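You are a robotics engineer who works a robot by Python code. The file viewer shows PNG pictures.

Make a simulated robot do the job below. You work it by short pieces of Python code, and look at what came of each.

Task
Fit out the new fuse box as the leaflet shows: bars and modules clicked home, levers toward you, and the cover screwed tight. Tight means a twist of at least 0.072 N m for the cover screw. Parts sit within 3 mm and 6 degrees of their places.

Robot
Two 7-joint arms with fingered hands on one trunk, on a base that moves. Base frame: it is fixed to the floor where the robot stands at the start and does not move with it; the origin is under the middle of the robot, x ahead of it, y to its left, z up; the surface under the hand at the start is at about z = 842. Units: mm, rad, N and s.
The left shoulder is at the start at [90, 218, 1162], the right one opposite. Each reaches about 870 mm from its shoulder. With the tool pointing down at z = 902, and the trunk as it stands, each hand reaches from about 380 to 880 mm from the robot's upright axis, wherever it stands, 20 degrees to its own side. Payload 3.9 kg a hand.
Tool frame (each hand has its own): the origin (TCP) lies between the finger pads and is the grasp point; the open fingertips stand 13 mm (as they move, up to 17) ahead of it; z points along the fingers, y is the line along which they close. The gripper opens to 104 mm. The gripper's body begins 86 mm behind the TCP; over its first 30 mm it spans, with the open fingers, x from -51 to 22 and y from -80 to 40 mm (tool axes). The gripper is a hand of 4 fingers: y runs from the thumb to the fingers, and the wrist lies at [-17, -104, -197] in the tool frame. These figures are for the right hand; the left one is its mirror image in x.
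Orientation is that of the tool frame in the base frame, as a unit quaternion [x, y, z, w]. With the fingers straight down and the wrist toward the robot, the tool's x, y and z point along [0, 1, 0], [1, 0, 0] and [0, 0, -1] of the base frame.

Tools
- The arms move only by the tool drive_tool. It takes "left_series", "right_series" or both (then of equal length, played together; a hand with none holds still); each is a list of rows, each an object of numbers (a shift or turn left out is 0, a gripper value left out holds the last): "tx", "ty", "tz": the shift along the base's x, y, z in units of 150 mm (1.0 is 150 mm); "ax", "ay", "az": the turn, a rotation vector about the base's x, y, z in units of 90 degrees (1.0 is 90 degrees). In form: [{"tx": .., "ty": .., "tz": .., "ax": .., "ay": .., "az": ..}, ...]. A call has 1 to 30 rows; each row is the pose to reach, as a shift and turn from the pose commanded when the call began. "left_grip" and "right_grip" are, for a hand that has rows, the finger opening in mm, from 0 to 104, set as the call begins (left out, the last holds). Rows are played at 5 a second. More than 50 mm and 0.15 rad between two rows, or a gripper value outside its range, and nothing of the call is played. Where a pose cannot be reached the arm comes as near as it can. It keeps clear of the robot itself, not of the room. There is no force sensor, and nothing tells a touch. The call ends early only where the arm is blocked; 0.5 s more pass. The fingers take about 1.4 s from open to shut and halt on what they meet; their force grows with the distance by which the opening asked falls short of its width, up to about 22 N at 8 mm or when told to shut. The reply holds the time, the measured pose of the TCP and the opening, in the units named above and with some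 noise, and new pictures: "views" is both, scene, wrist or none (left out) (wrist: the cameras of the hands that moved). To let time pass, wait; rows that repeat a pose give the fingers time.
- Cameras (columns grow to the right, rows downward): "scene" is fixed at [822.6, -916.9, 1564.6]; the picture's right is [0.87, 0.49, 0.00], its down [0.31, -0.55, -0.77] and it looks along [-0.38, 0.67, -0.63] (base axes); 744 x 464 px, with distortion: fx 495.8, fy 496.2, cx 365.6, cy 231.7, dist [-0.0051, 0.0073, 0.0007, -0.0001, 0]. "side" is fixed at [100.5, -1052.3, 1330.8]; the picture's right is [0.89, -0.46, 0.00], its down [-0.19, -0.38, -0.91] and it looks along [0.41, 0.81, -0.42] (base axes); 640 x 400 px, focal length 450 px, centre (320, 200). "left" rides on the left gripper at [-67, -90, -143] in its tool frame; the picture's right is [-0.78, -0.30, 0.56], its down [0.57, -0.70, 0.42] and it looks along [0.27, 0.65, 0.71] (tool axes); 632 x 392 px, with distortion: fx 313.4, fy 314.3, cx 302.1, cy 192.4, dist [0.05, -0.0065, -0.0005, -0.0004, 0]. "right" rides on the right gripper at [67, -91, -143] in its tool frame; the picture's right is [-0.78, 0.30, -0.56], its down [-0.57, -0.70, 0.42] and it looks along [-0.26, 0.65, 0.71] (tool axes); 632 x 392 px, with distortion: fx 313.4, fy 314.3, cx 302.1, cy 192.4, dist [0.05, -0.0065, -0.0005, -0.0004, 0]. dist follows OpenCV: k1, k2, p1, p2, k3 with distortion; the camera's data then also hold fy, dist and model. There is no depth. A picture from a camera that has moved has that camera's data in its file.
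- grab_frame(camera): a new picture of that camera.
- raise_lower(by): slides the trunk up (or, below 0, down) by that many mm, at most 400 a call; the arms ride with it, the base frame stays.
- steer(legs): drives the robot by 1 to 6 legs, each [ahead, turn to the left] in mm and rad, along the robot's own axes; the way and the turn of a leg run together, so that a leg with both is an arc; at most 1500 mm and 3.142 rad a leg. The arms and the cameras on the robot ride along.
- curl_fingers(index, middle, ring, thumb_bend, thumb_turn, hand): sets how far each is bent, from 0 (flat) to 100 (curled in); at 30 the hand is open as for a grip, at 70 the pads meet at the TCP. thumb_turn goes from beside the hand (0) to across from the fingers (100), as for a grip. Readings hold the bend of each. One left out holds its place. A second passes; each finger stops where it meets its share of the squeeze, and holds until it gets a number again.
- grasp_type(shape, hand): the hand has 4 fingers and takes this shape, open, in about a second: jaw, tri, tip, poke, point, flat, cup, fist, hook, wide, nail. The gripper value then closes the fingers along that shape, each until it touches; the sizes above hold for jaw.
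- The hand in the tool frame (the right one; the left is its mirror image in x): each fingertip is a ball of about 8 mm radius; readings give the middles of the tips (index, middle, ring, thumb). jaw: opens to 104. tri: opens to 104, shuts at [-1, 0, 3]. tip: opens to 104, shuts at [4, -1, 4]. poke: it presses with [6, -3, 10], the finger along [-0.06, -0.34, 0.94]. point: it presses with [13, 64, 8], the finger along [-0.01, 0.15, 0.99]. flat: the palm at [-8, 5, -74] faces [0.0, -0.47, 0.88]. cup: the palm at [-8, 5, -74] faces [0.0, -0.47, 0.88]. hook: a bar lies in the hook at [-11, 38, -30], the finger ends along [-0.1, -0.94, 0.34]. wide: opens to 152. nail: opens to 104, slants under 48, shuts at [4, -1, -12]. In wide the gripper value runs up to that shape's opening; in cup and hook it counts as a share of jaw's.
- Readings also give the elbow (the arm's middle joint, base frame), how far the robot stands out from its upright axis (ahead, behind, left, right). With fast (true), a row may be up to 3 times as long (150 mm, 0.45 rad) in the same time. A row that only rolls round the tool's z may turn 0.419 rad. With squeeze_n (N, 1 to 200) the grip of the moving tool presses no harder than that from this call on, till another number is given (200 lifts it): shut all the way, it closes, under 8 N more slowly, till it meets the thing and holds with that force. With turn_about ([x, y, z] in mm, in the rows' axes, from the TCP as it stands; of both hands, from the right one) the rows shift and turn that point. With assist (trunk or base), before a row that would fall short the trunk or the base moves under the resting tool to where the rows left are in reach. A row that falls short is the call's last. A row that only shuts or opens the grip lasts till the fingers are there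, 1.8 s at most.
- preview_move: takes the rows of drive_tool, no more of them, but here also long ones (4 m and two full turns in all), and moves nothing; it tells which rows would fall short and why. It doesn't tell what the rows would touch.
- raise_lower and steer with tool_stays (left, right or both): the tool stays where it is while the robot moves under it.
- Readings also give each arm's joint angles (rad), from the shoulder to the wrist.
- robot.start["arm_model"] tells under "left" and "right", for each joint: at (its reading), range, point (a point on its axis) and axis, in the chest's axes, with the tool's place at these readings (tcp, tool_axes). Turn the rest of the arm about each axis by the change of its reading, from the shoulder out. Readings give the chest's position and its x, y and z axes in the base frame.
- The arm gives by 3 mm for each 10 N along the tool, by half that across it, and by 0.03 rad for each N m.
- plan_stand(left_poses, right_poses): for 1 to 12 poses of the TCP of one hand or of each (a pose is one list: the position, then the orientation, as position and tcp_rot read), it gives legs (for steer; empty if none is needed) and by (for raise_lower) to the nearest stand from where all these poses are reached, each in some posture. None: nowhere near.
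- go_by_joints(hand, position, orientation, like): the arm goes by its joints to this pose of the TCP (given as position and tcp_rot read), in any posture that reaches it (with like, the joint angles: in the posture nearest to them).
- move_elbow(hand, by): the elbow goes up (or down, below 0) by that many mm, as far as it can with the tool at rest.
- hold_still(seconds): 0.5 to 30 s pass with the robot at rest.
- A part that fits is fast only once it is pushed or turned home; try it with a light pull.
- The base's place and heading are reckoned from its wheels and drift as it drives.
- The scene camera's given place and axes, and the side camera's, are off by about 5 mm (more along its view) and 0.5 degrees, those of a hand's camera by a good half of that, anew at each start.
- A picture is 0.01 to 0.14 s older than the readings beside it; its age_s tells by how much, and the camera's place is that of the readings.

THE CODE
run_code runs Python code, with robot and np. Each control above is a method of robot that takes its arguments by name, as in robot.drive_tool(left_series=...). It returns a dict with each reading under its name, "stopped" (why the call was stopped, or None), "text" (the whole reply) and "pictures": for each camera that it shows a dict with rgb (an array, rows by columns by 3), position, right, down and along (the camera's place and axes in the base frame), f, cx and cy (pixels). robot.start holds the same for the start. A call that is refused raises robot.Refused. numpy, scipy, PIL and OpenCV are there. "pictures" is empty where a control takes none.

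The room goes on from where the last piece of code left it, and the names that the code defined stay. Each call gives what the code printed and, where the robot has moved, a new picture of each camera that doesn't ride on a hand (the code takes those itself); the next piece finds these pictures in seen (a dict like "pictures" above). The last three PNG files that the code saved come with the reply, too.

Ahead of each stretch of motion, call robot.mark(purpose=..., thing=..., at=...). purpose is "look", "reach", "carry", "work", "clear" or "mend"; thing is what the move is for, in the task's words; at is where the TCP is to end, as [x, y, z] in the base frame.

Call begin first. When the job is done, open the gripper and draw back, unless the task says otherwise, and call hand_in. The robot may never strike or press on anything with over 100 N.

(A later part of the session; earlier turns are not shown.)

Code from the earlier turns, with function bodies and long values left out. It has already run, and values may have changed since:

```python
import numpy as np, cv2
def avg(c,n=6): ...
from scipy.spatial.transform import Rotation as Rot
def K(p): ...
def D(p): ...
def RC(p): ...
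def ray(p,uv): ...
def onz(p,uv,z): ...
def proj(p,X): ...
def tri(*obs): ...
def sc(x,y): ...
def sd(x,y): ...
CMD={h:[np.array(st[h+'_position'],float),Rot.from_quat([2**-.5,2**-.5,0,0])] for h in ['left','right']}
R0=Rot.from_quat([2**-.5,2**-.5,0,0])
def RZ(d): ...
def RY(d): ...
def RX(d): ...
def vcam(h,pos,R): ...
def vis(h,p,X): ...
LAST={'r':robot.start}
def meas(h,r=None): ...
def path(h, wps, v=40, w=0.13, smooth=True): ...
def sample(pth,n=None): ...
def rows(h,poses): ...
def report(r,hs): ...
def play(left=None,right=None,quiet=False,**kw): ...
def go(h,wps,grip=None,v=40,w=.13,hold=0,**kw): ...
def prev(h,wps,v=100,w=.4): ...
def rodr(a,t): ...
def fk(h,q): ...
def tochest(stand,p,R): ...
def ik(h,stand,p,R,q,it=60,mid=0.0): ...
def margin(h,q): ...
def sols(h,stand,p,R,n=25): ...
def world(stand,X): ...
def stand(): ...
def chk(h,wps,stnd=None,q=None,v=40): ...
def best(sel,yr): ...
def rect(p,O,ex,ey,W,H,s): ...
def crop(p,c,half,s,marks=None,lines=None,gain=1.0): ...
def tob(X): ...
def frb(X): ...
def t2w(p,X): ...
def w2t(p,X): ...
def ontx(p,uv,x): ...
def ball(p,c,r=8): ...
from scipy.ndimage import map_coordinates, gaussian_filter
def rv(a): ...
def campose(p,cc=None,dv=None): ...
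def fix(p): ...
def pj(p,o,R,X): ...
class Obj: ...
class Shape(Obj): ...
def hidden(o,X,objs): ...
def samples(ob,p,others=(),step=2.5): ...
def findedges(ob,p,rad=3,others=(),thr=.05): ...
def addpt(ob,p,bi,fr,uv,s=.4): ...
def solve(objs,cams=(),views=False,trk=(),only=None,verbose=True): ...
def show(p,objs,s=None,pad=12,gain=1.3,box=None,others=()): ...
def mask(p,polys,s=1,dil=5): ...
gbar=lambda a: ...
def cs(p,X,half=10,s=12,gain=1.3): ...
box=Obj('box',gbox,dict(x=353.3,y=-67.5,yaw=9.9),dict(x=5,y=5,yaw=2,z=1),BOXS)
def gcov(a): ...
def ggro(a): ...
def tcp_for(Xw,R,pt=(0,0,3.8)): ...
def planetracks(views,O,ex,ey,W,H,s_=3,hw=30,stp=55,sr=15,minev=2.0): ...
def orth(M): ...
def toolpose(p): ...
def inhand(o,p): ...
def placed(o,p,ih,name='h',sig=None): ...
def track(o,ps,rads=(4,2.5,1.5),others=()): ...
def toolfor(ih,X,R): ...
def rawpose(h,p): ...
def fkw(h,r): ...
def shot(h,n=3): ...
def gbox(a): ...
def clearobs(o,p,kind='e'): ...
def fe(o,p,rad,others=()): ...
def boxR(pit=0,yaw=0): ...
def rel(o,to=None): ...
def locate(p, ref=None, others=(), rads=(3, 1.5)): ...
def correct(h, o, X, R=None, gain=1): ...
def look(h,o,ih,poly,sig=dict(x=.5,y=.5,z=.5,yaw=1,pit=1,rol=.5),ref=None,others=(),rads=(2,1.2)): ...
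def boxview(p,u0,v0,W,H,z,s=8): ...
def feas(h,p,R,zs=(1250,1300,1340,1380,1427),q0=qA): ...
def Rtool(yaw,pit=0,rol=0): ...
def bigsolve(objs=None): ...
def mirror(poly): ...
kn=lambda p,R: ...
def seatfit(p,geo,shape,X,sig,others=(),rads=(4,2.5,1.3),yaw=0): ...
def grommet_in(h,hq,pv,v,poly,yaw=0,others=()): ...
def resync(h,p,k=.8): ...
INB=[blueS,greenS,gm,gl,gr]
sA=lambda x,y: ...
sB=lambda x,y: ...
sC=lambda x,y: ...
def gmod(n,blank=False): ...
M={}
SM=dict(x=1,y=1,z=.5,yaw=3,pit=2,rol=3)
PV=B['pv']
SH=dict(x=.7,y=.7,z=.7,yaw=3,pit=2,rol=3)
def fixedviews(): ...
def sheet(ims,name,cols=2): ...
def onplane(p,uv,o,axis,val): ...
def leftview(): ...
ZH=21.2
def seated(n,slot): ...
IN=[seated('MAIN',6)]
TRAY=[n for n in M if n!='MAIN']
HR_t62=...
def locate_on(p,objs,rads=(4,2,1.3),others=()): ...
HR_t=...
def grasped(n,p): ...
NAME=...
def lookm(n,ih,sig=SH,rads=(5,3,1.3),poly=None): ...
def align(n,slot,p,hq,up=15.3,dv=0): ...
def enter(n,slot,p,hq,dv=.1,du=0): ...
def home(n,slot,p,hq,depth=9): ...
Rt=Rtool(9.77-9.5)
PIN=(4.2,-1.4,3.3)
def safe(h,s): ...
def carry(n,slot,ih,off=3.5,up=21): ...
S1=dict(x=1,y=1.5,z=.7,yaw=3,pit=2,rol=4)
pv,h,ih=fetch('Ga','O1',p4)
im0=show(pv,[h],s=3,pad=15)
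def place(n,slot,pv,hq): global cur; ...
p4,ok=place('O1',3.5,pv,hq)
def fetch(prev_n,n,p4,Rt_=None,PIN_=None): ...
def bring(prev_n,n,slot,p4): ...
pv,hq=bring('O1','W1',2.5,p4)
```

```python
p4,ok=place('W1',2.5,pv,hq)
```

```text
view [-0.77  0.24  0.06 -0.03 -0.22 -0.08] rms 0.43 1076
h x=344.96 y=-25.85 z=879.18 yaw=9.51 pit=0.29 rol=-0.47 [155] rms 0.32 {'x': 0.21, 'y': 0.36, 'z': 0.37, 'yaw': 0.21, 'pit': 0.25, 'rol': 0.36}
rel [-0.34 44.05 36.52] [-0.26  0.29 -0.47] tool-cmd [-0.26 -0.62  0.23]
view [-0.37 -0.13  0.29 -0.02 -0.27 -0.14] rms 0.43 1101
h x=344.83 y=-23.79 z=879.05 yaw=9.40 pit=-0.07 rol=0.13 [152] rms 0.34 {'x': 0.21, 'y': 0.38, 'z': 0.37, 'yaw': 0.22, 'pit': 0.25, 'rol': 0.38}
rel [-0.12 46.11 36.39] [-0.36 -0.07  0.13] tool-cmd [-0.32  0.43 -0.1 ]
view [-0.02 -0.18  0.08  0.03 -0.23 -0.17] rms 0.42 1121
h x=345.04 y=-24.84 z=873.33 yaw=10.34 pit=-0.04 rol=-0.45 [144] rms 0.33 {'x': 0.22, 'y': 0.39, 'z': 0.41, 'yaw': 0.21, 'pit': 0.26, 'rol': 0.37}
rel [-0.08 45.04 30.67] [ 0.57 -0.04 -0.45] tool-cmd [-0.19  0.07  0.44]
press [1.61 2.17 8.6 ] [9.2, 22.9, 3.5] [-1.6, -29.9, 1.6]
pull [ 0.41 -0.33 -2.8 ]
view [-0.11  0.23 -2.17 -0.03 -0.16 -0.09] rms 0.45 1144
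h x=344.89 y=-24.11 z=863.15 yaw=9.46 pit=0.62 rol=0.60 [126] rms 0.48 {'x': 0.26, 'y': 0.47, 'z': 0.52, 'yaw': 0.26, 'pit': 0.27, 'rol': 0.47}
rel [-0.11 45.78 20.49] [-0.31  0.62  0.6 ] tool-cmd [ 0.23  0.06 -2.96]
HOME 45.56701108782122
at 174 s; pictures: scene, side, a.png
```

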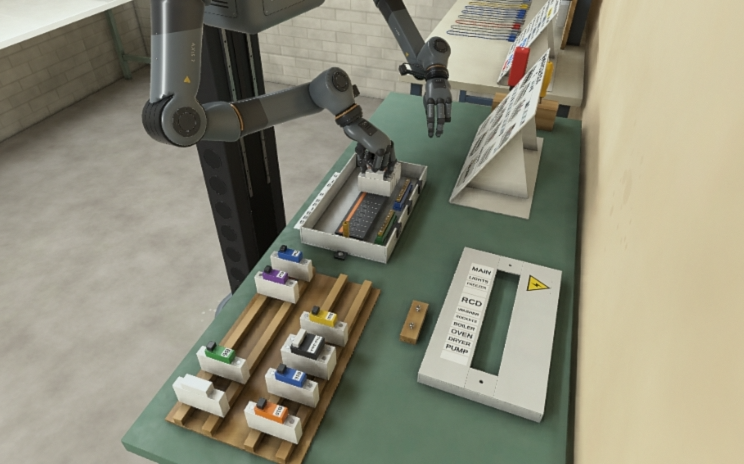

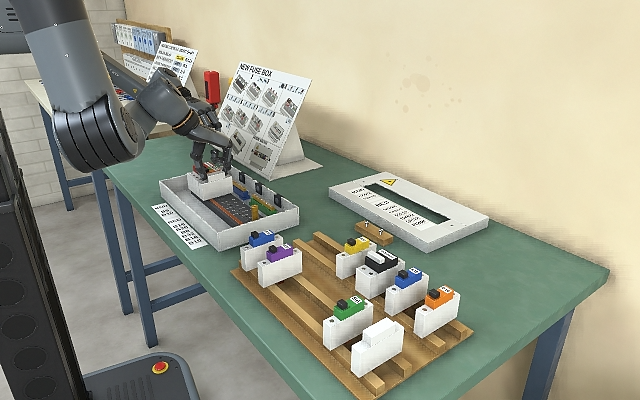

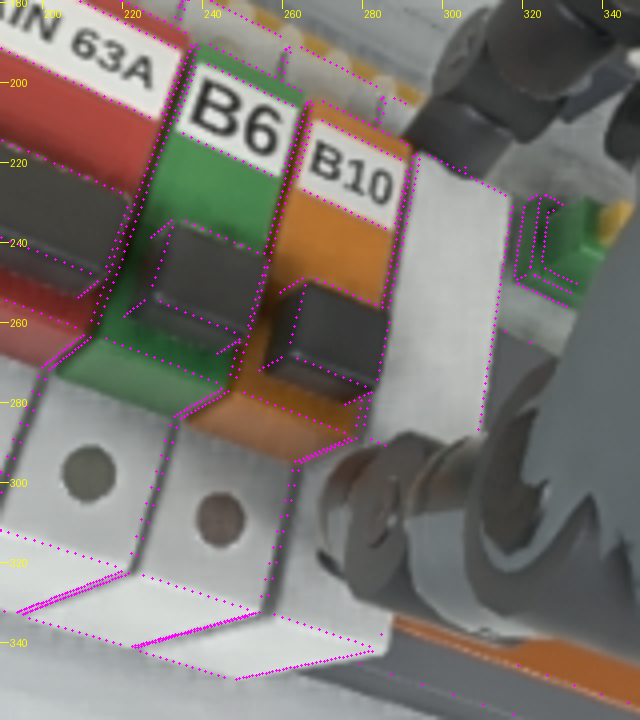

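```python
def settled(ih):
    # the thumb slides back to x=0 after lifting: expect the module to follow it
    f=np.array(LAST['r']['right_fingertips']);a=np.degrees(np.arctan2(.2-f[3][0],54))*.85;Q=Rot.from_euler('z',a,degrees=True);c=np.array([f[0][0],f[0][1],0])
    return c+Q.apply(ih[0]-c),Q*ih[1]
def bring(prev_n,n,slot,p4):
    pv,h,ih=fetch(prev_n,n,p4);im0=show(pv,[h],s=3,pad=15);ih2=settled(ih)
    carry(n,slot,ih2);f=np.array(LAST['r']['right_fingertips'])
    pv,hq=lookm(n,ih2,sig=S1,rads=(6,4,2,1.3));print('target v',slot*PV)
    sheet([im0,show(pv,[box,hq]+IN[-3:],s=3,box=(190,180,350,360),others=INB+IN[:-3])],'b.png');return pv,hq
pv,hq=bring('W1','RCD',1,p4)
```

```text
view [-0.73  0.3  -0.77  0.04 -0.09  0.08] rms 0.39 779
at grasp, off by [ 0.35 -0.71  0.7 ]
38.1 [7.8, 23.9, 4.7] [-2.2, -30.7, 2.9]
view [ 0.45  0.49  0.15 -0.07 -0.07  0.08] rms 0.39 499
h x=492.08 y=-523.53 z=863.14 yaw=12.05 pit=0.16 rol=0.17 [298] rms 0.35 {'x': 0.1, 'y': 0.1, 'z': 0.21, 'yaw': 0.11, 'pit': 0.12, 'rol': 0.15}
in hand [ 3.64 -2.76 56.75] [-11.84   0.1    0.25]
[7.8, 23.9, 4.7] [0.8, -29.6, 2.9]
view [ 0.4   0.38 -0.42  0.05 -0.2  -0.12] rms 0.48 902
h x=351.14 y=-54.22 z=883.21 yaw=10.26 pit=-0.41 rol=0.43 [260] rms 0.39 {'x': 0.13, 'y': 0.24, 'z': 0.23, 'yaw': 0.14, 'pit': 0.13, 'rol': 0.26}
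rel [ 0.94 15.05 40.55] [ 0.5  -0.41  0.43] tool-cmd [ 0.28  0.38 -0.98]
target v 18.22680443512849
at 184 s; pictures: scene, side, b.png
```

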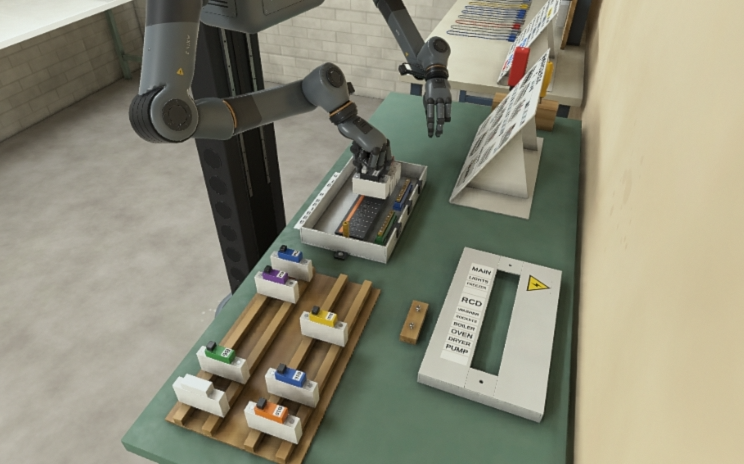

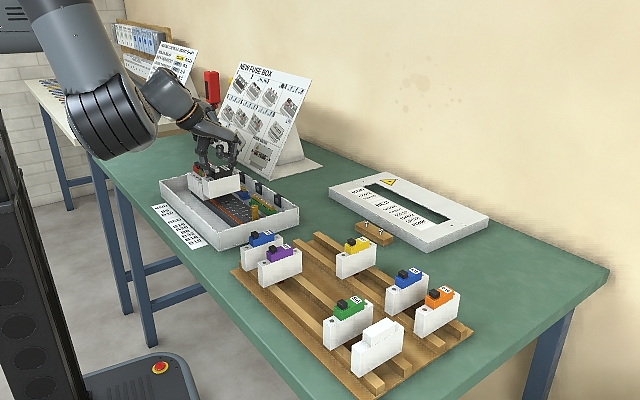

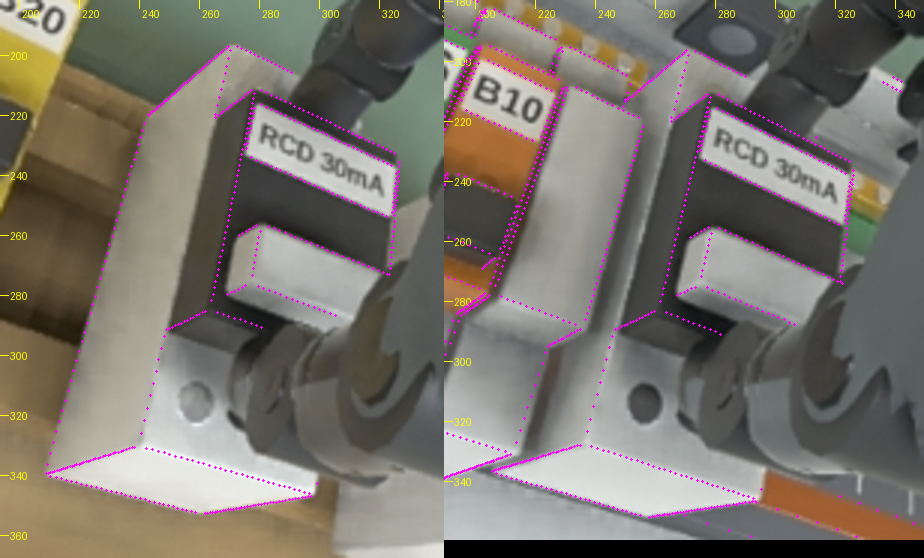

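```python
p4,ok=place('RCD',1,pv,hq)
if ok: pv,hq=bring('RCD','B1',-.5,p4)
```

```text
view [-0.42  0.   -0.81  0.03 -0.1  -0.09] rms 0.46 837
h x=349.73 y=-51.20 z=879.27 yaw=9.59 pit=-0.02 rol=0.02 [250] rms 0.40 {'x': 0.14, 'y': 0.28, 'z': 0.25, 'yaw': 0.15, 'pit': 0.14, 'rol': 0.28}
rel [ 0.06 18.27 36.61] [-0.18 -0.02  0.02] tool-cmd [-0.04  0.36  0.13]
view [-0.75 -0.18 -1.11 -0.04 -0.14 -0.13] rms 0.46 849
h x=350.08 y=-51.13 z=873.47 yaw=9.73 pit=0.16 rol=0.63 [242] rms 0.37 {'x': 0.15, 'y': 0.31, 'z': 0.26, 'yaw': 0.16, 'pit': 0.13, 'rol': 0.3}
rel [ 0.42 18.27 30.81] [-0.03  0.16  0.63] tool-cmd [ 0.61 -0.32  0.72]
press [2.43 0.67 8.85] [9.1, 23.4, 4.1] [-1.1, -30.6, 1.8]
pull [ 1.03  0.77 -1.35]
view [-0.12  0.13 -0.53  0.05 -0.09 -0.16] rms 0.47 893
h x=349.45 y=-50.89 z=863.96 yaw=9.60 pit=0.02 rol=-0.41 [234] rms 0.41 {'x': 0.17, 'y': 0.37, 'z': 0.27, 'yaw': 0.17, 'pit': 0.13, 'rol': 0.31}
rel [-0.16 18.62 21.3 ] [-0.17  0.02 -0.41] tool-cmd [ 0.72 -0.43 -2.3 ]
HOME 18.22680443512849
view [-0.43 -0.1  -0.31  0.08  0.04  0.03] rms 0.37 306
at grasp, off by [-0.09  0.93  1.18]
36.9 [9.1, 24.0, 3.3] [-2.7, -30.2, 1.8]
view [-0.46  0.48 -0.56  0.08  0.06  0.02] rms 0.35 109
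h x=339.15 y=-362.23 z=863.29 yaw=13.98 pit=0.00 rol=0.30 [224] rms 0.41 {'x': 0.14, 'y': 0.12, 'z': 0.27, 'yaw': 0.15, 'pit': 0.18, 'rol': 0.15}
in hand [ 2.01 -1.56 57.52] [-13.65   0.11  -0.32]
[9.1, 24.0, 3.3] [-1.3, -30.0, 2.5]
view [ 0.36  0.09  0.6  -0.06 -0.14 -0.04] rms 0.47 919
h x=355.43 y=-82.53 z=884.03 yaw=9.05 pit=-0.38 rol=0.78 [180] rms 0.41 {'x': 0.18, 'y': 0.25, 'z': 0.34, 'yaw': 0.19, 'pit': 0.22, 'rol': 0.3}
rel [  0.37 -13.58  41.37] [-0.72 -0.38  0.78] tool-cmd [-0.02 -1.47 -0.6 ]
target v -9.113402217564245
at 196 s; pictures: scene, side, a.png, b.png
```

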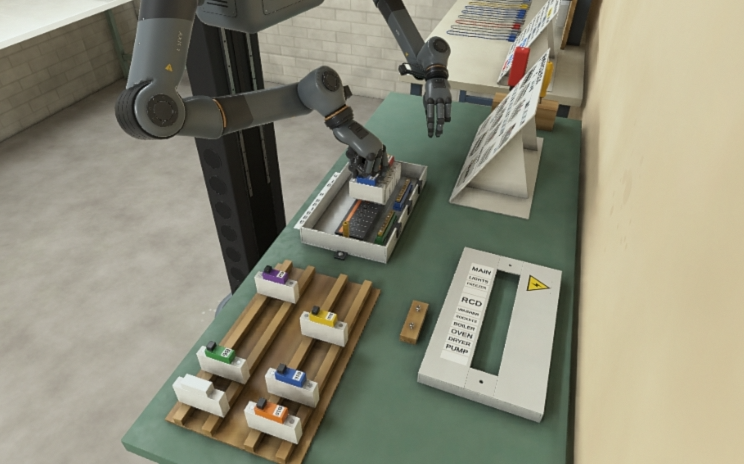

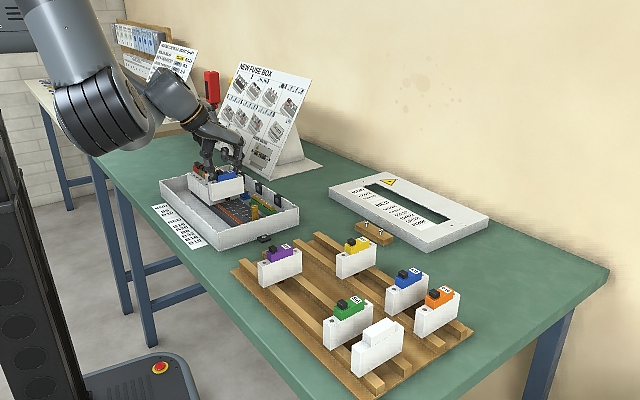

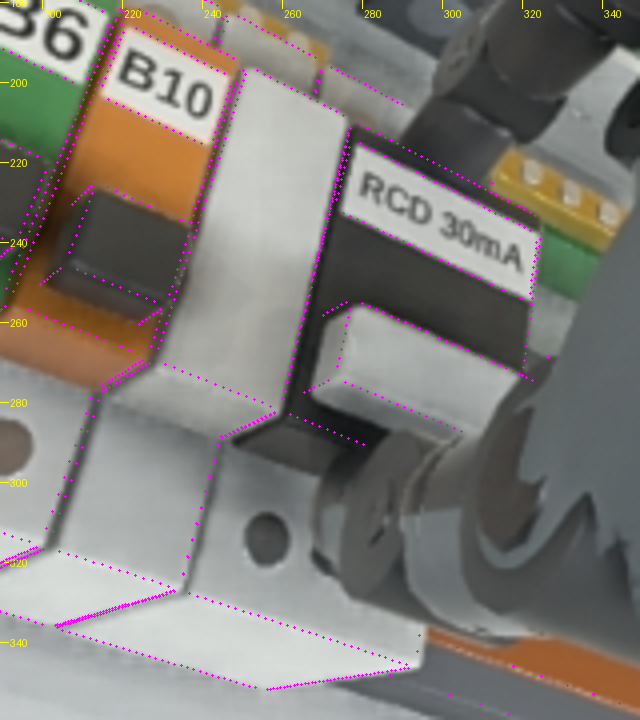

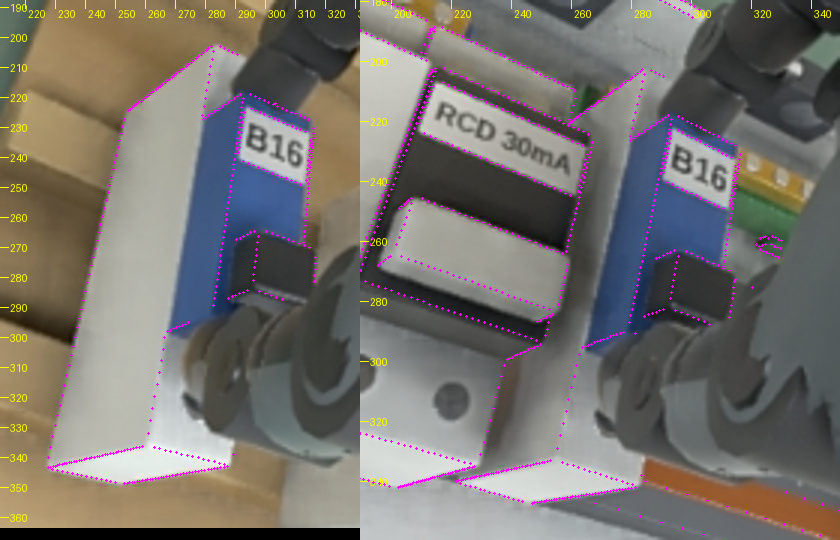

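```python
p4,ok=place('B1',-.5,pv,hq)
if ok: pv,hq=bring('B1','Y',-1.5,p4)
```

```text
view [-0.26  0.15  0.25  0.11 -0.06  0.11] rms 0.46 970
h x=354.72 y=-77.51 z=879.23 yaw=9.76 pit=-0.00 rol=0.24 [161] rms 0.44 {'x': 0.2, 'y': 0.38, 'z': 0.35, 'yaw': 0.25, 'pit': 0.22, 'rol': 0.41}
rel [ 0.52 -8.52 36.57] [-0.01 -0.    0.24] tool-cmd [0.3  0.52 0.06]
view [-0.3  -0.18 -0.29  0.03 -0.1  -0.08] rms 0.47 973
h x=354.19 y=-77.85 z=872.95 yaw=9.23 pit=-0.12 rol=0.04 [173] rms 0.45 {'x': 0.22, 'y': 0.4, 'z': 0.37, 'yaw': 0.22, 'pit': 0.22, 'rol': 0.43}
rel [-0.06 -8.75 30.29] [-0.54 -0.12  0.04] tool-cmd [-0.04  0.02  0.09]
press [ 1.57 -0.13  8.54] [9.1, 24.0, 3.3] [-0.2, -29.9, 3.1]
pull [ 0.57  0.07 -0.46]
view [ 0.56 -0.05  0.14 -0.11 -0.06 -0.16] rms 0.48 1025
h x=353.82 y=-77.58 z=864.00 yaw=8.60 pit=0.16 rol=0.43 [159] rms 0.43 {'x': 0.22, 'y': 0.46, 'z': 0.4, 'yaw': 0.24, 'pit': 0.22, 'rol': 0.43}
rel [-0.38 -8.43 21.35] [-1.17  0.16  0.43] tool-cmd [-0.39  0.07 -2.06]
HOME -9.113402217564245
view [-0.54  0.18  0.44 -0.05  0.03  0.09] rms 0.40 347
at grasp, off by [-0.6   1.04 -0.44]
34.9 [9.2, 22.9, 3.6] [-2.6, -31.1, 3.1]
view [ 0.39 -0.1   0.63 -0.07 -0.04  0.05] rms 0.47 139
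h x=480.86 y=-463.71 z=863.64 yaw=12.58 pit=3.45 rol=-0.37 [167] rms 0.50 {'x': 0.18, 'y': 0.14, 'z': 0.34, 'yaw': 0.19, 'pit': 0.29, 'rol': 0.16}
in hand [ 1.3  -2.67 55.54] [-12.48  -0.2    3.46]
[9.0, 24.2, 4.1] [0.4, -29.6, 3.7]
view [ 0.54  0.06  0.5  -0.01 -0.08 -0.06] rms 0.42 912
h x=359.31 y=-100.16 z=884.65 yaw=9.62 pit=0.05 rol=-0.21 [147] rms 0.51 {'x': 0.24, 'y': 0.31, 'z': 0.41, 'yaw': 0.25, 'pit': 0.29, 'rol': 0.35}
rel [  1.2  -31.61  41.99] [-0.14  0.05 -0.21] tool-cmd [ 1.25 -0.81 -0.61]
target v -27.340206652692736
at 210 s; pictures: scene, side, a.png, b.png
```

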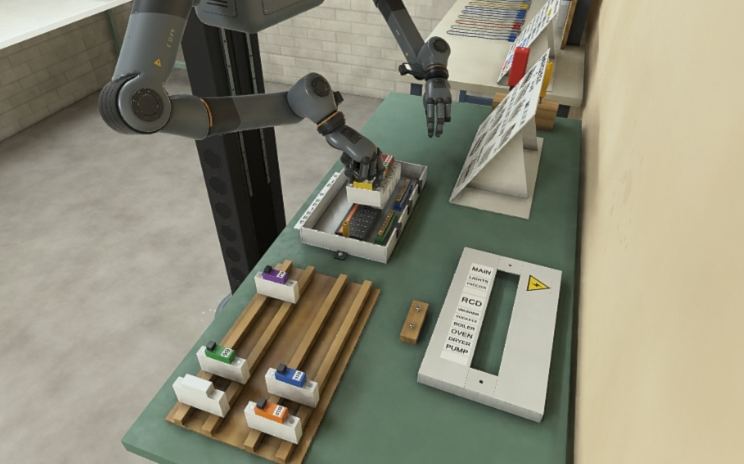

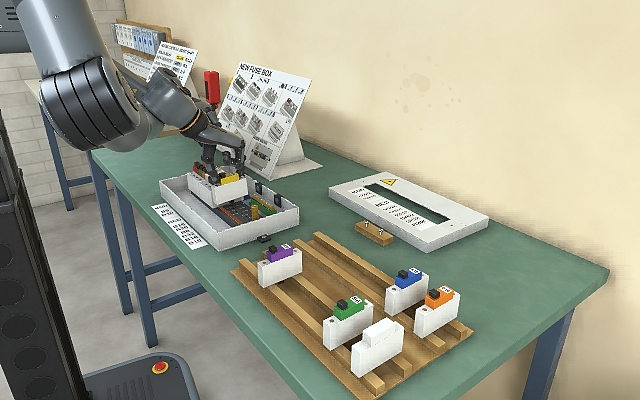

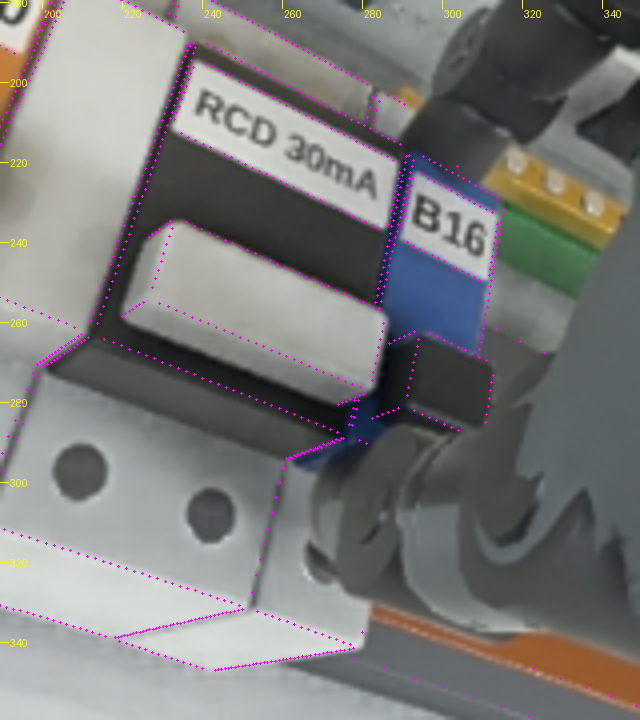

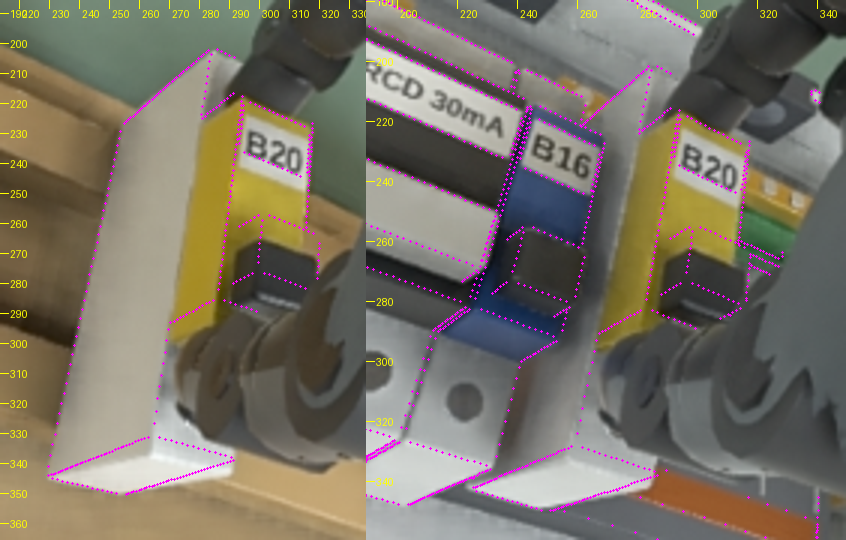

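```python
def score(o,p,others=()):
    bi,fr,uv,n=samples(o,p,others);L=p['_L'];f=lambda Q:np.stack([map_coordinates(L[:,:,c],[Q[:,1],Q[:,0]],order=1,mode='nearest') for c in range(3)],-1)
    return float(np.minimum(np.linalg.norm(f(uv+n*.8)-f(uv-n*.8),axis=1),.3).mean())
def multi(n,p,ihs,sig,others,rads=(4,2.5,1.3)):
    best=None
    for ih_ in ihs:
        q=placed(M[n],p,ih_,sig=sig)
        for rad in rads: findedges(q,p,rad,others);solve([q],only=[p],verbose=False)
        s=score(q,p,others)
        if best is None or s>best[0]+1e-4: best=(s,q)
    print('score %.3f'%best[0],best[1]);return best[1]
def nominal(x,yaw,y=-2,z=56.9): return (np.array([x,y,z]),Rot.from_euler('z',yaw,degrees=True)*R0.inv())
NOM=[nominal(3.8,-10),nominal(2.7,-12),nominal(1.5,-13.3)]
print((NOM[0][1]*R0).as_euler('ZYX',degrees=True))
hq=multi('Y',pv,[inhand(hq,pv)]+NOM,S1,[box]+IN);print(rel(hq),inhand(hq,pv)[0])
def lookm(n,ih,sig=SH,rads=(5,3,1.3),poly=None):
    p=shot('right');mask(p,[poly or HR_t],2,3);o=M[n]
    locate_on(p,[box]+IN[-3:],rads=(3,1.4),others=[placed(o,p,ih)]+INB+IN[:-3])
    q=multi(n,p,[ih]+NOM,sig,[box]+IN);t,e=rel(q);print('rel',t,e,'tool-cmd',toolpose(p)[0]-CMD['right'][0]);return p,q
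def grasped(n,p):
    o=M[n];ot=[M[k] for k in TRAY if k!=n]
    h=multi(n,p,[inhand(o,p)]+NOM,SM,ot);ih=inhand(h,p);print('in hand',ih[0],(ih[1]*R0).as_euler('ZYX',degrees=True));return h,ih
sheet([show(pv,[box,hq]+IN[-3:],s=4,box=(190,180,350,360),others=INB+IN[:-3])],'a.png')
```

```text
[-10.   0.   0.]
score 0.220 h x=360.10 y=-99.37 z=883.09 yaw=10.10 pit=-3.23 rol=1.36
(array([  2.11, -30.97,  40.43]), array([ 0.33, -3.23,  1.36])) [ 3.43 -2.36 56.75]
at 210 s; pictures: a.png
```

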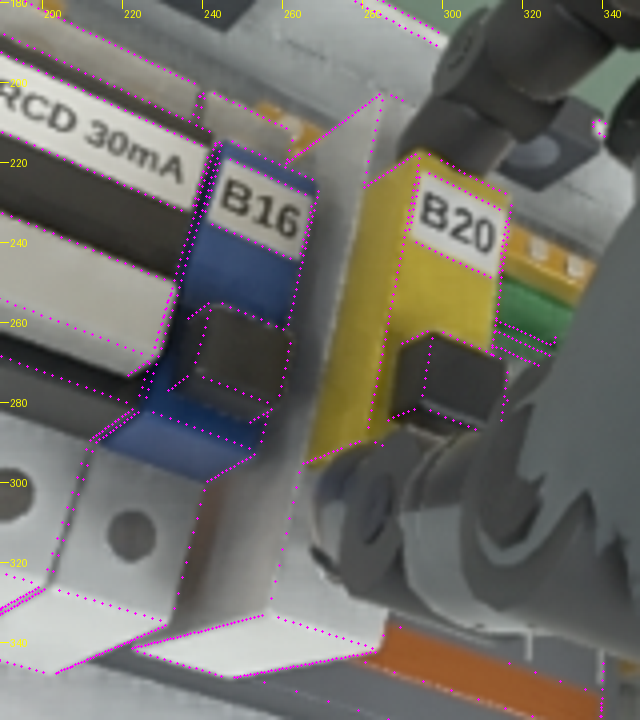

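```python
p4,ok=place('Y',-1.5,pv,hq)
if ok: pv,hq=bring('Y','Gb',-2.5,p4)
```

```text
view [-0.2  -0.24  0.39 -0.04 -0.11 -0.11] rms 0.44 959
score 0.215 h x=356.81 y=-96.29 z=879.52 yaw=10.06 pit=0.29 rol=-0.77
rel [ -0.6  -27.38  36.86] [ 0.3   0.29 -0.77] tool-cmd [-0.42  0.79  0.39]
view [-0.3   0.    0.39  0.05 -0.18 -0.02] rms 0.45 993
score 0.207 h x=357.91 y=-97.05 z=873.32 yaw=10.35 pit=0.05 rol=-0.17
rel [  0.35 -28.31  30.66] [ 0.58  0.05 -0.17] tool-cmd [ 0.27 -0.68  0.87]
press [1.62 0.48 8.62] [9.0, 24.2, 4.1] [-0.7, -29.8, 1.9]
pull [ 0.32 -1.02 -1.38]
view [ 1.04  0.12 -0.35  0.05 -0.13  0.02] rms 0.45 995
score 0.230 h x=357.21 y=-95.66 z=864.03 yaw=10.21 pit=-0.21 rol=0.60
rel [ -0.11 -26.82  21.37] [ 0.44 -0.21  0.6 ] tool-cmd [ 0.31 -1.13 -2.34]
HOME -27.340206652692736
view [-0.24  0.64  0.55  0.01 -0.08 -0.03] rms 0.35 511
at grasp, off by [-0.19 -0.92  1.08]
37.5 [8.8, 23.8, 4.0] [-2.8, -30.4, 1.9]
score 0.231 h x=380.67 y=-607.05 z=862.79 yaw=13.71 pit=-0.13 rol=-0.58
in hand [ 2.73 -1.59 57.53] [-13.52  -0.63  -0.46]
[8.8, 23.8, 4.0] [1.1, -30.1, 2.8]
view [-0.56 -0.35  0.15 -0.11 -0.05 -0.08] rms 0.43 957
score 0.198 h x=361.25 y=-115.18 z=884.43 yaw=8.55 pit=-0.52 rol=1.36
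rel [  0.56 -46.74  41.77] [-1.21 -0.52  1.36] tool-cmd [-0.76  1.27  0.27]
target v -45.56701108782122
at 225 s; pictures: scene, side, a.png, b.png
```

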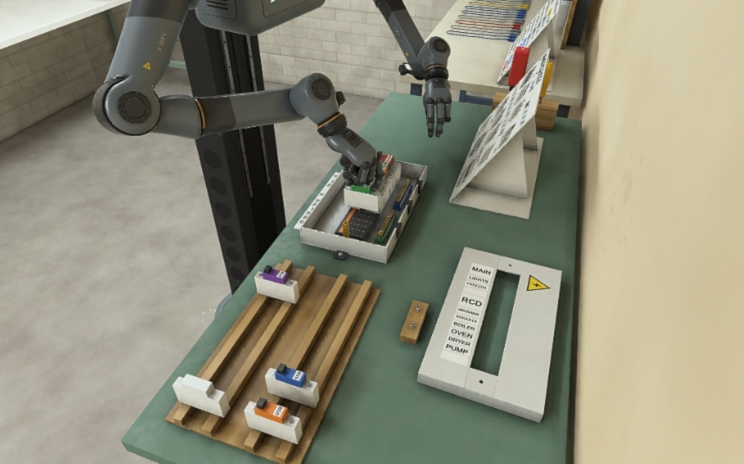

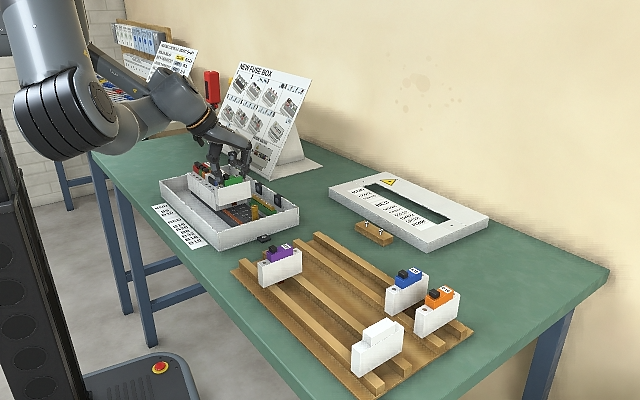

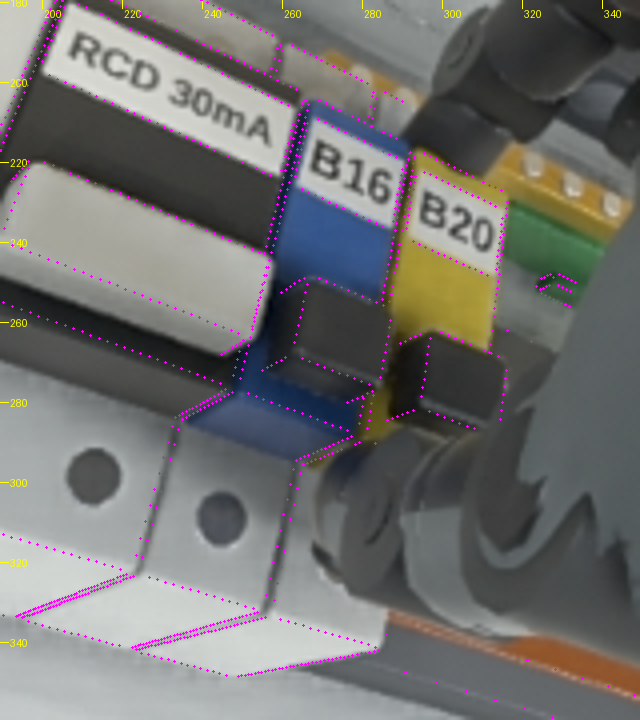

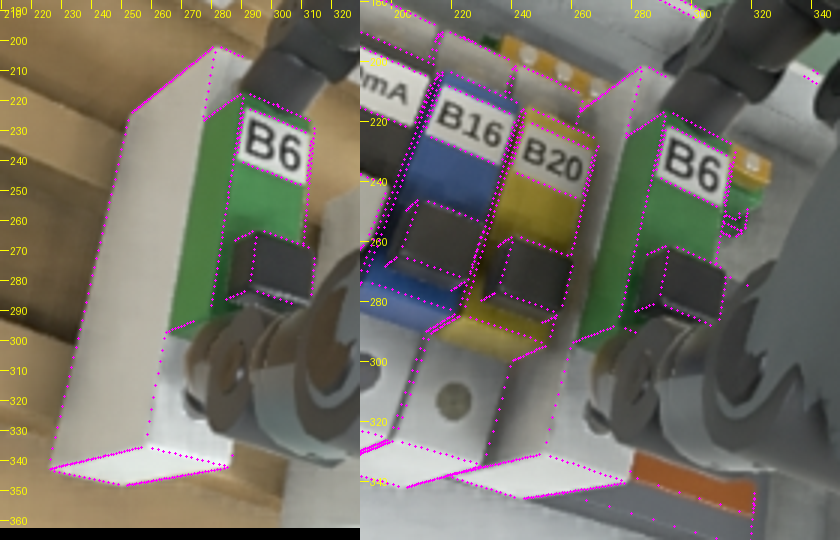

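```python
p4,ok=place('Gb',-2.5,pv,hq)
if ok: pv,hq=bring('Gb','P',-3.5,p4)
```

```text
view [-0.75 -0.19 -0.52  0.   -0.14 -0.08] rms 0.42 968
score 0.200 h x=361.30 y=-115.89 z=878.33 yaw=9.79 pit=0.24 rol=0.26
rel [  0.49 -47.45  35.67] [0.02 0.24 0.26] tool-cmd [ 0.6  -1.35 -0.36]
view [-0.53  0.06 -0.07  0.   -0.06 -0.06] rms 0.43 1031
score 0.204 h x=359.98 y=-114.75 z=879.24 yaw=11.11 pit=0.61 rol=-0.19
rel [ -0.61 -46.1   36.58] [ 1.35  0.61 -0.19] tool-cmd [-0.22  0.18  0.12]
view [-0.37  0.02  0.31  0.03 -0.14 -0.07] rms 0.43 1061
score 0.202 h x=360.64 y=-113.72 z=873.25 yaw=9.50 pit=-0.31 rol=0.03
rel [  0.21 -45.2   30.59] [-0.26 -0.31  0.03] tool-cmd [-0.02  0.21  0.04]
press [0.61 2.05 9.32] [8.8, 23.8, 4.0] [0.3, -29.7, 2.7]
pull [-0.39 -0.25 -1.58]
view [-0.31 -0.31 -1.56 -0.01 -0.12 -0.03] rms 0.47 1086
score 0.207 h x=360.50 y=-114.59 z=863.77 yaw=9.16 pit=0.27 rol=-0.32
rel [ -0.08 -46.03  21.11] [-0.61  0.27 -0.32] tool-cmd [-0.07 -0.19 -2.55]
HOME -45.56701108782122
view [-0.58  0.29  0.14 -0.01 -0.01  0.01] rms 0.38 237
at grasp, off by [0.24 0.14 0.29]
37.2 [8.8, 23.5, 4.0] [-2.6, -30.6, 3.0]
score 0.221 h x=348.96 y=-423.15 z=862.34 yaw=13.17 pit=-0.06 rol=0.20
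in hand [ 2.33 -2.13 56.83] [-12.95   0.13  -0.36]
[8.8, 23.8, 3.6] [0.0, -30.1, 2.7]
view [-0.2  -0.22  0.38  0.   -0.02 -0.  ] rms 0.43 856
score 0.196 h x=364.80 y=-135.15 z=884.21 yaw=8.94 pit=-0.10 rol=0.44
rel [  0.68 -67.03  41.55] [-0.83 -0.1   0.44] tool-cmd [-0.    0.24 -0.31]
target v -63.793815522949714
at 238 s; pictures: scene, side, a.png, b.png
```

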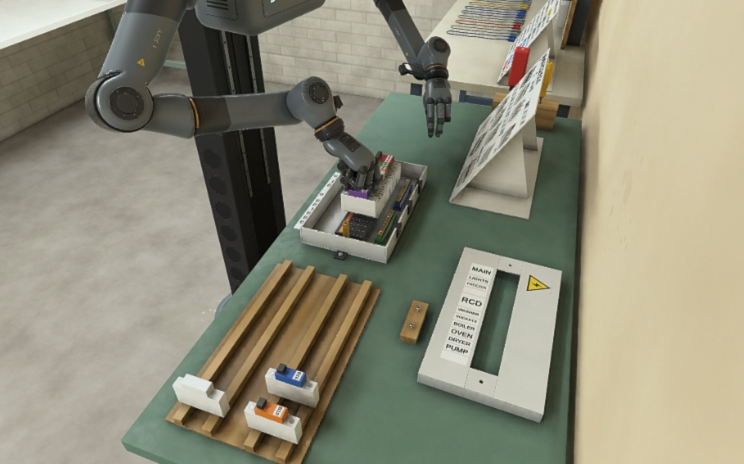

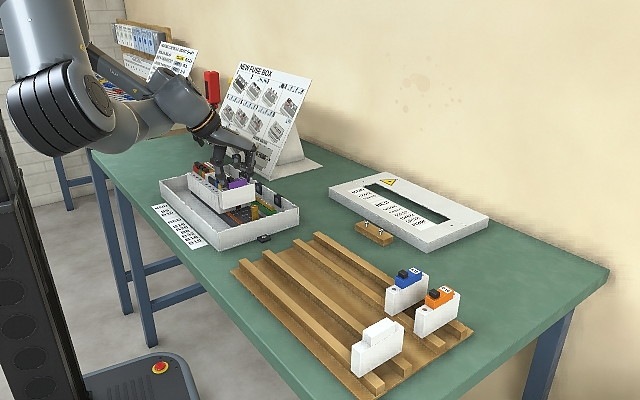

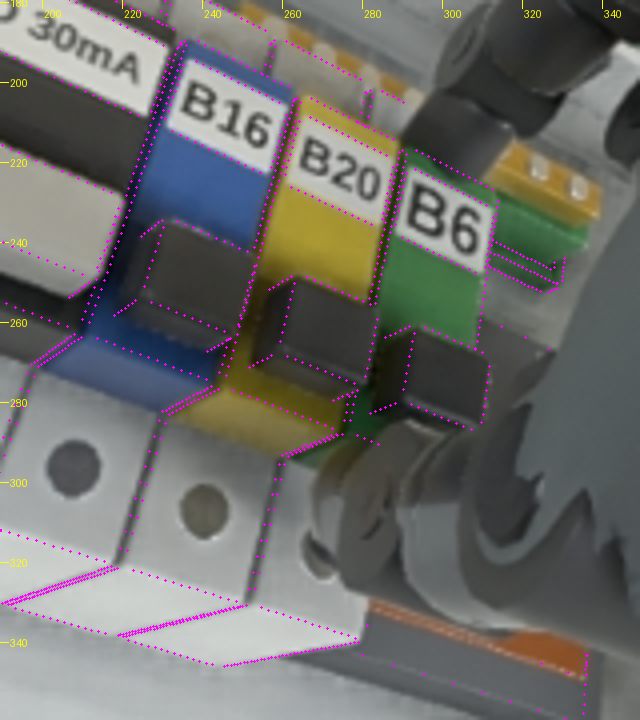

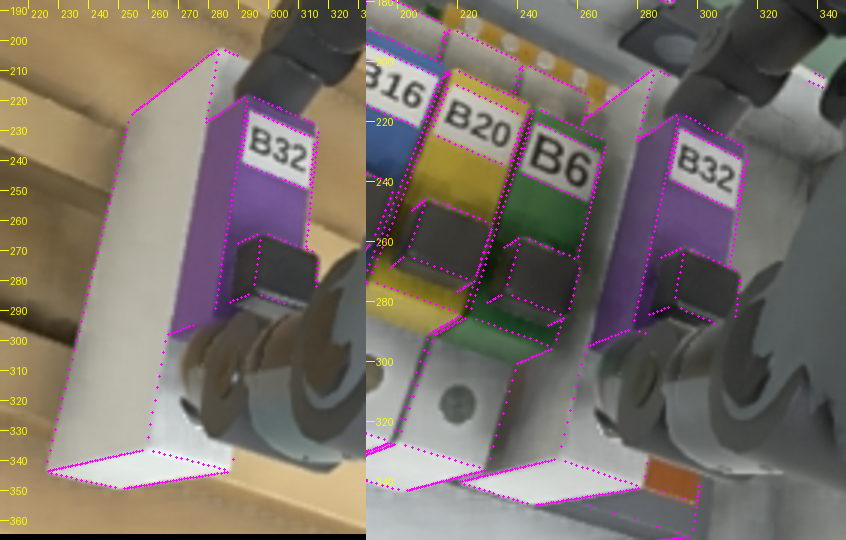

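```python
p4,ok=place('P',-3.5,pv,hq)
if ok: pv,hq=bring('P','B2',-4.5,p4)
```

```text
view [-0.42 -0.02  0.6   0.01 -0.03 -0.04] rms 0.44 855
score 0.193 h x=364.46 y=-131.73 z=879.24 yaw=9.60 pit=-0.01 rol=1.08
rel [  0.92 -63.6   36.58] [-0.17 -0.01  1.08] tool-cmd [ 0.87 -0.45  0.22]
view [-0.46  0.13  0.38  0.04 -0.08  0.01] rms 0.45 873
score 0.206 h x=362.99 y=-132.73 z=873.41 yaw=10.48 pit=0.25 rol=-0.57
rel [ -0.7  -64.34  30.75] [ 0.72  0.25 -0.57] tool-cmd [-0.52 -0.22  0.68]
press [0.68 0.68 8.49] [9.6, 23.3, 3.3] [-0.8, -30.7, 2.1]
pull [ 0.58  0.68 -0.21]
view [-0.05 -0.33 -0.4   0.03 -0.01 -0.04] rms 0.44 896
score 0.227 h x=363.35 y=-132.43 z=863.91 yaw=10.24 pit=0.27 rol=-0.21
rel [ -0.29 -64.1   21.25] [ 0.47  0.27 -0.21] tool-cmd [-0.8   0.22 -1.76]
HOME -63.793815522949714
view [-0.06  0.55  0.49 -0.03 -0.02 -0.04] rms 0.35 282
at grasp, off by [-1.02  1.3   0.51]
35.9 [8.9, 23.5, 4.0] [-3.0, -31.0, 3.5]
score 0.234 h x=502.24 y=-585.12 z=863.25 yaw=13.55 pit=-0.10 rol=0.28
in hand [ 1.55 -2.07 57.13] [-13.12   0.25  -0.21]
[8.5, 23.1, 4.6] [-0.4, -29.8, 3.4]
view [-0.03 -0.1   0.01  0.03 -0.18  0.1 ] rms 0.44 848
score 0.208 h x=367.73 y=-152.63 z=884.16 yaw=9.93 pit=-0.22 rol=1.14
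rel [  0.59 -84.75  41.5 ] [ 0.17 -0.22  1.14] tool-cmd [-0.11 -0.26 -0.26]
target v -82.0206199580782
at 254 s; pictures: scene, side, a.png, b.png
```

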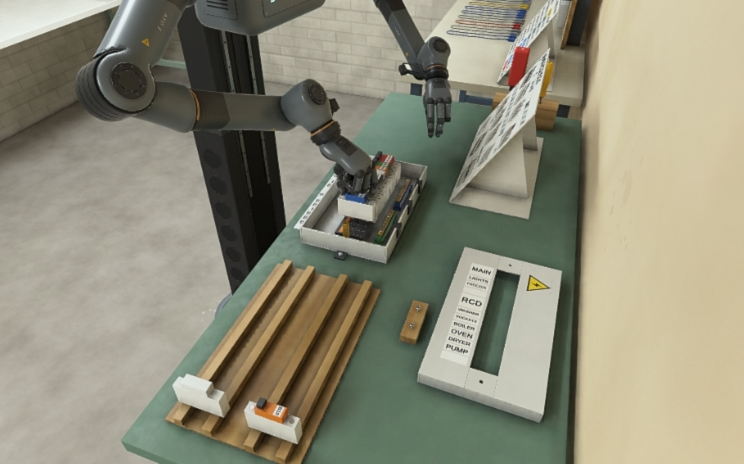

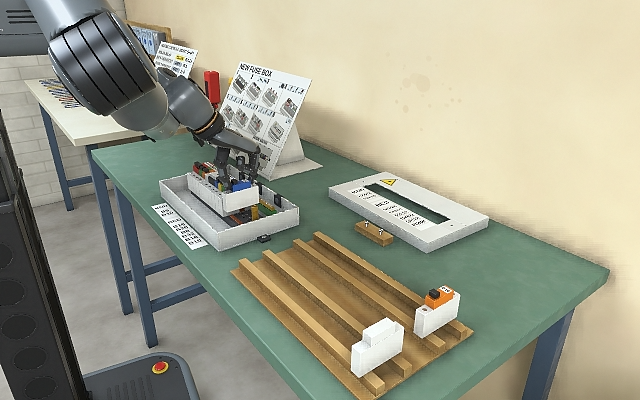

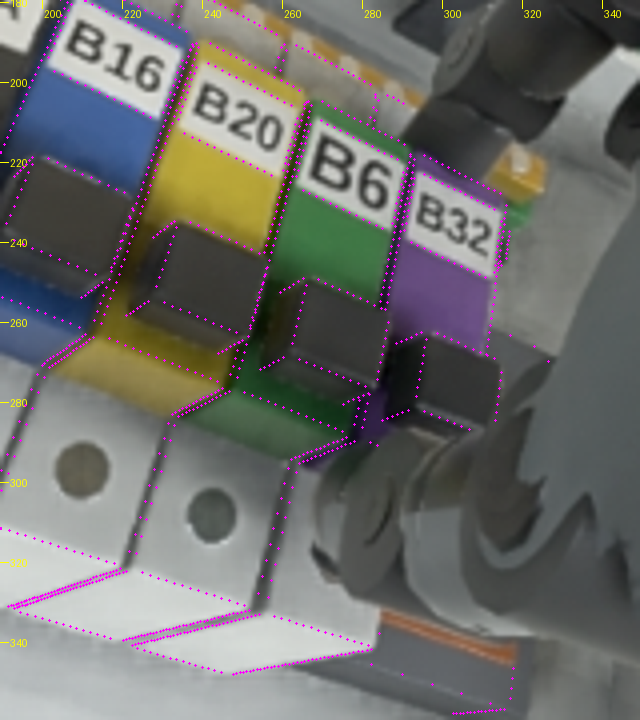

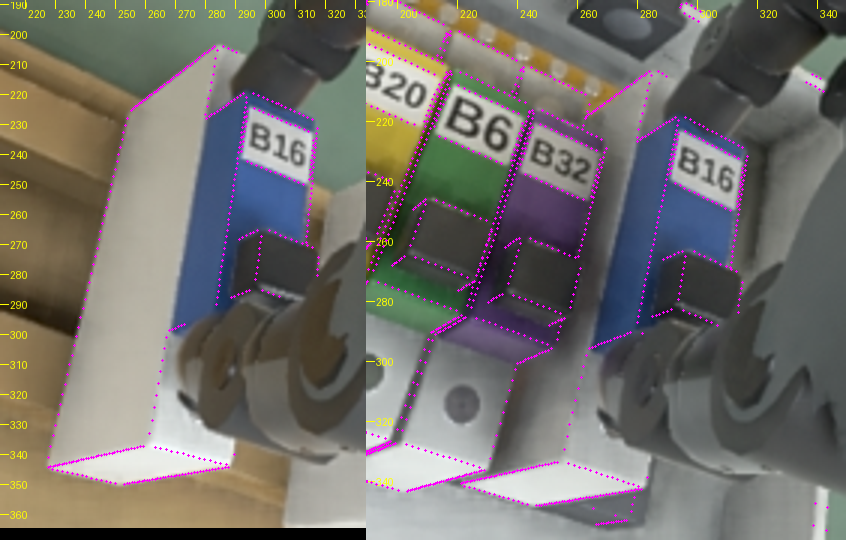

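```python
import inspect
robot.mark(purpose='carry',thing=NAME['B2'],at=(CMD['right'][0]-[0,0,20]).tolist())
p4,ok=place('B2',-4.5,pv,hq)
print(ok,p4,TRAY)
o=M['O2'];pg=tcp_for(o.w([0,0,53.3]),Rt,PIN);print(pg,feas('right',pg,Rt,zs=(1300,1340,1380,1397,1427)))
o=M['W2'];pg=tcp_for(o.w([0,0,53.3]),Rt,PIN);print(pg,feas('right',pg,Rt,zs=(1300,1340,1380,1397,1427)))
print(stand())
```

```text
view [-0.37 -0.17 -0.01 -0.   -0.11 -0.  ] rms 0.44 842
score 0.199 h x=367.37 y=-151.87 z=879.02 yaw=9.61 pit=0.24 rol=-0.46
rel [  0.37 -83.95  36.36] [-0.16  0.24 -0.46] tool-cmd [ 0.4  -1.09  0.23]
view [-0.05 -0.56 -0.02 -0.02 -0.13  0.02] rms 0.43 826
score 0.198 h x=366.59 y=-149.26 z=879.53 yaw=9.38 pit=0.04 rol=0.09
rel [  0.04 -81.24  36.87] [-0.39  0.04  0.09] tool-cmd [0.33 0.59 0.04]
view [-0.04 -0.92 -0.14 -0.05 -0.07 -0.02] rms 0.44 851
score 0.205 h x=366.85 y=-150.84 z=872.00 yaw=10.17 pit=0.19 rol=-0.82
rel [  0.04 -82.84  29.34] [ 0.4   0.19 -0.82] tool-cmd [-0.02  0.06 -0.29]
press [1.58 1.34 8.44] [8.5, 23.1, 4.6] [-0.4, -29.8, 3.4]
pull [ 0.98  1.04 -1.96]
view [ 0.01 -0.19 -0.64  0.01 -0.13 -0.  ] rms 0.44 869
score 0.223 h x=366.26 y=-149.62 z=864.11 yaw=10.47 pit=0.18 rol=0.50
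rel [ -0.34 -81.53  21.45] [0.7  0.18 0.5 ] tool-cmd [-0.18  0.05 -2.84]
HOME -82.0206199580782
True [ 368.32 -152.74  922.36] ['W2', 'O2']
[ 515.39 -648.76  920.1 ]  1.00  0.88  0.72  0.63  0.37
[ 393.36 -669.77  920.01]  0.79  0.96  1.04  0.98  0.86
(0, 0, 0, 1391.7)
at 258 s; pictures: scene, side, a.png
```

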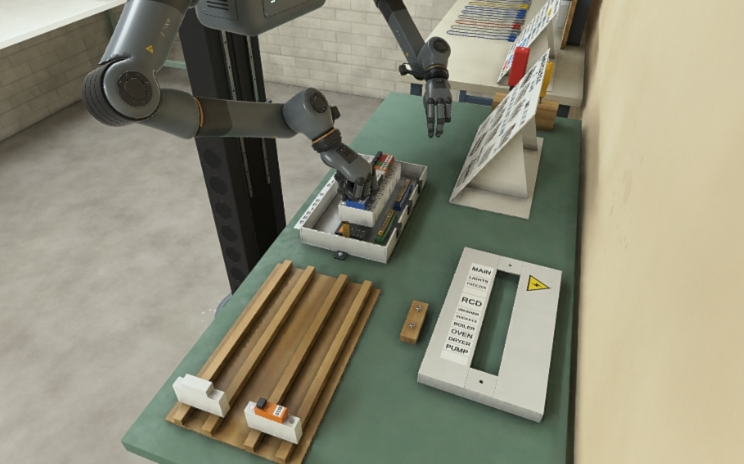

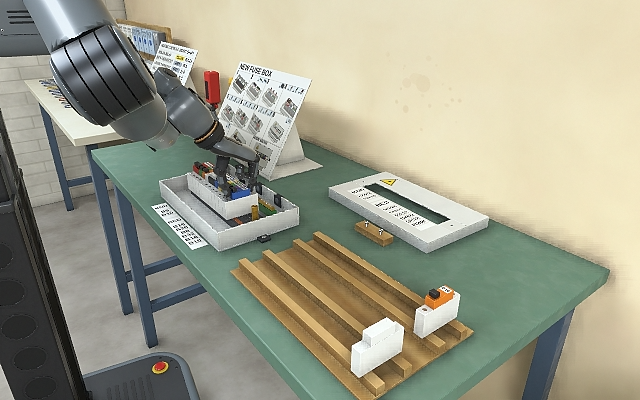

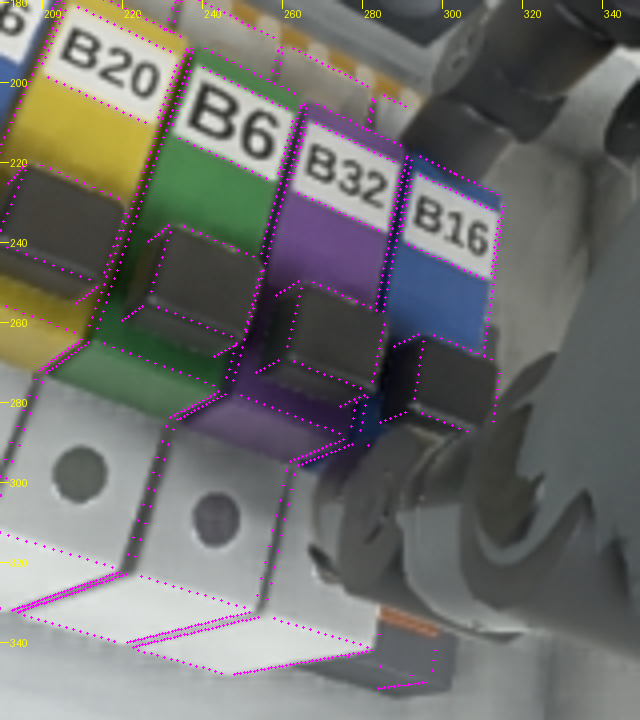

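```python
pv,hq=bring('B2','O2',-5.5,p4)
```

```text
view [ 0.18  0.33  0.3  -0.06 -0.03  0.01] rms 0.37 228
at grasp, off by [0.24 0.67 0.34]
37.9 [9.5, 24.0, 4.0] [-2.6, -31.7, 3.2]
score 0.227 h x=512.62 y=-645.15 z=863.04 yaw=12.06 pit=0.10 rol=1.13
in hand [ 3.44 -2.65 57.01] [-11.89   1.25   0.08]
[9.5, 23.5, 5.2] [-1.1, -30.5, 3.6]
view [-0.2  -0.72 -0.72  0.02 -0.12  0.03] rms 0.44 858
score 0.206 h x=370.75 y=-174.14 z=884.80 yaw=11.90 pit=0.40 rol=-0.27
rel [  -0.07 -106.46   42.14] [ 2.14  0.4  -0.27] tool-cmd [-0.32 -1.34  0.33]
target v -100.24742439320669
at 268 s; pictures: scene, side, b.png
```

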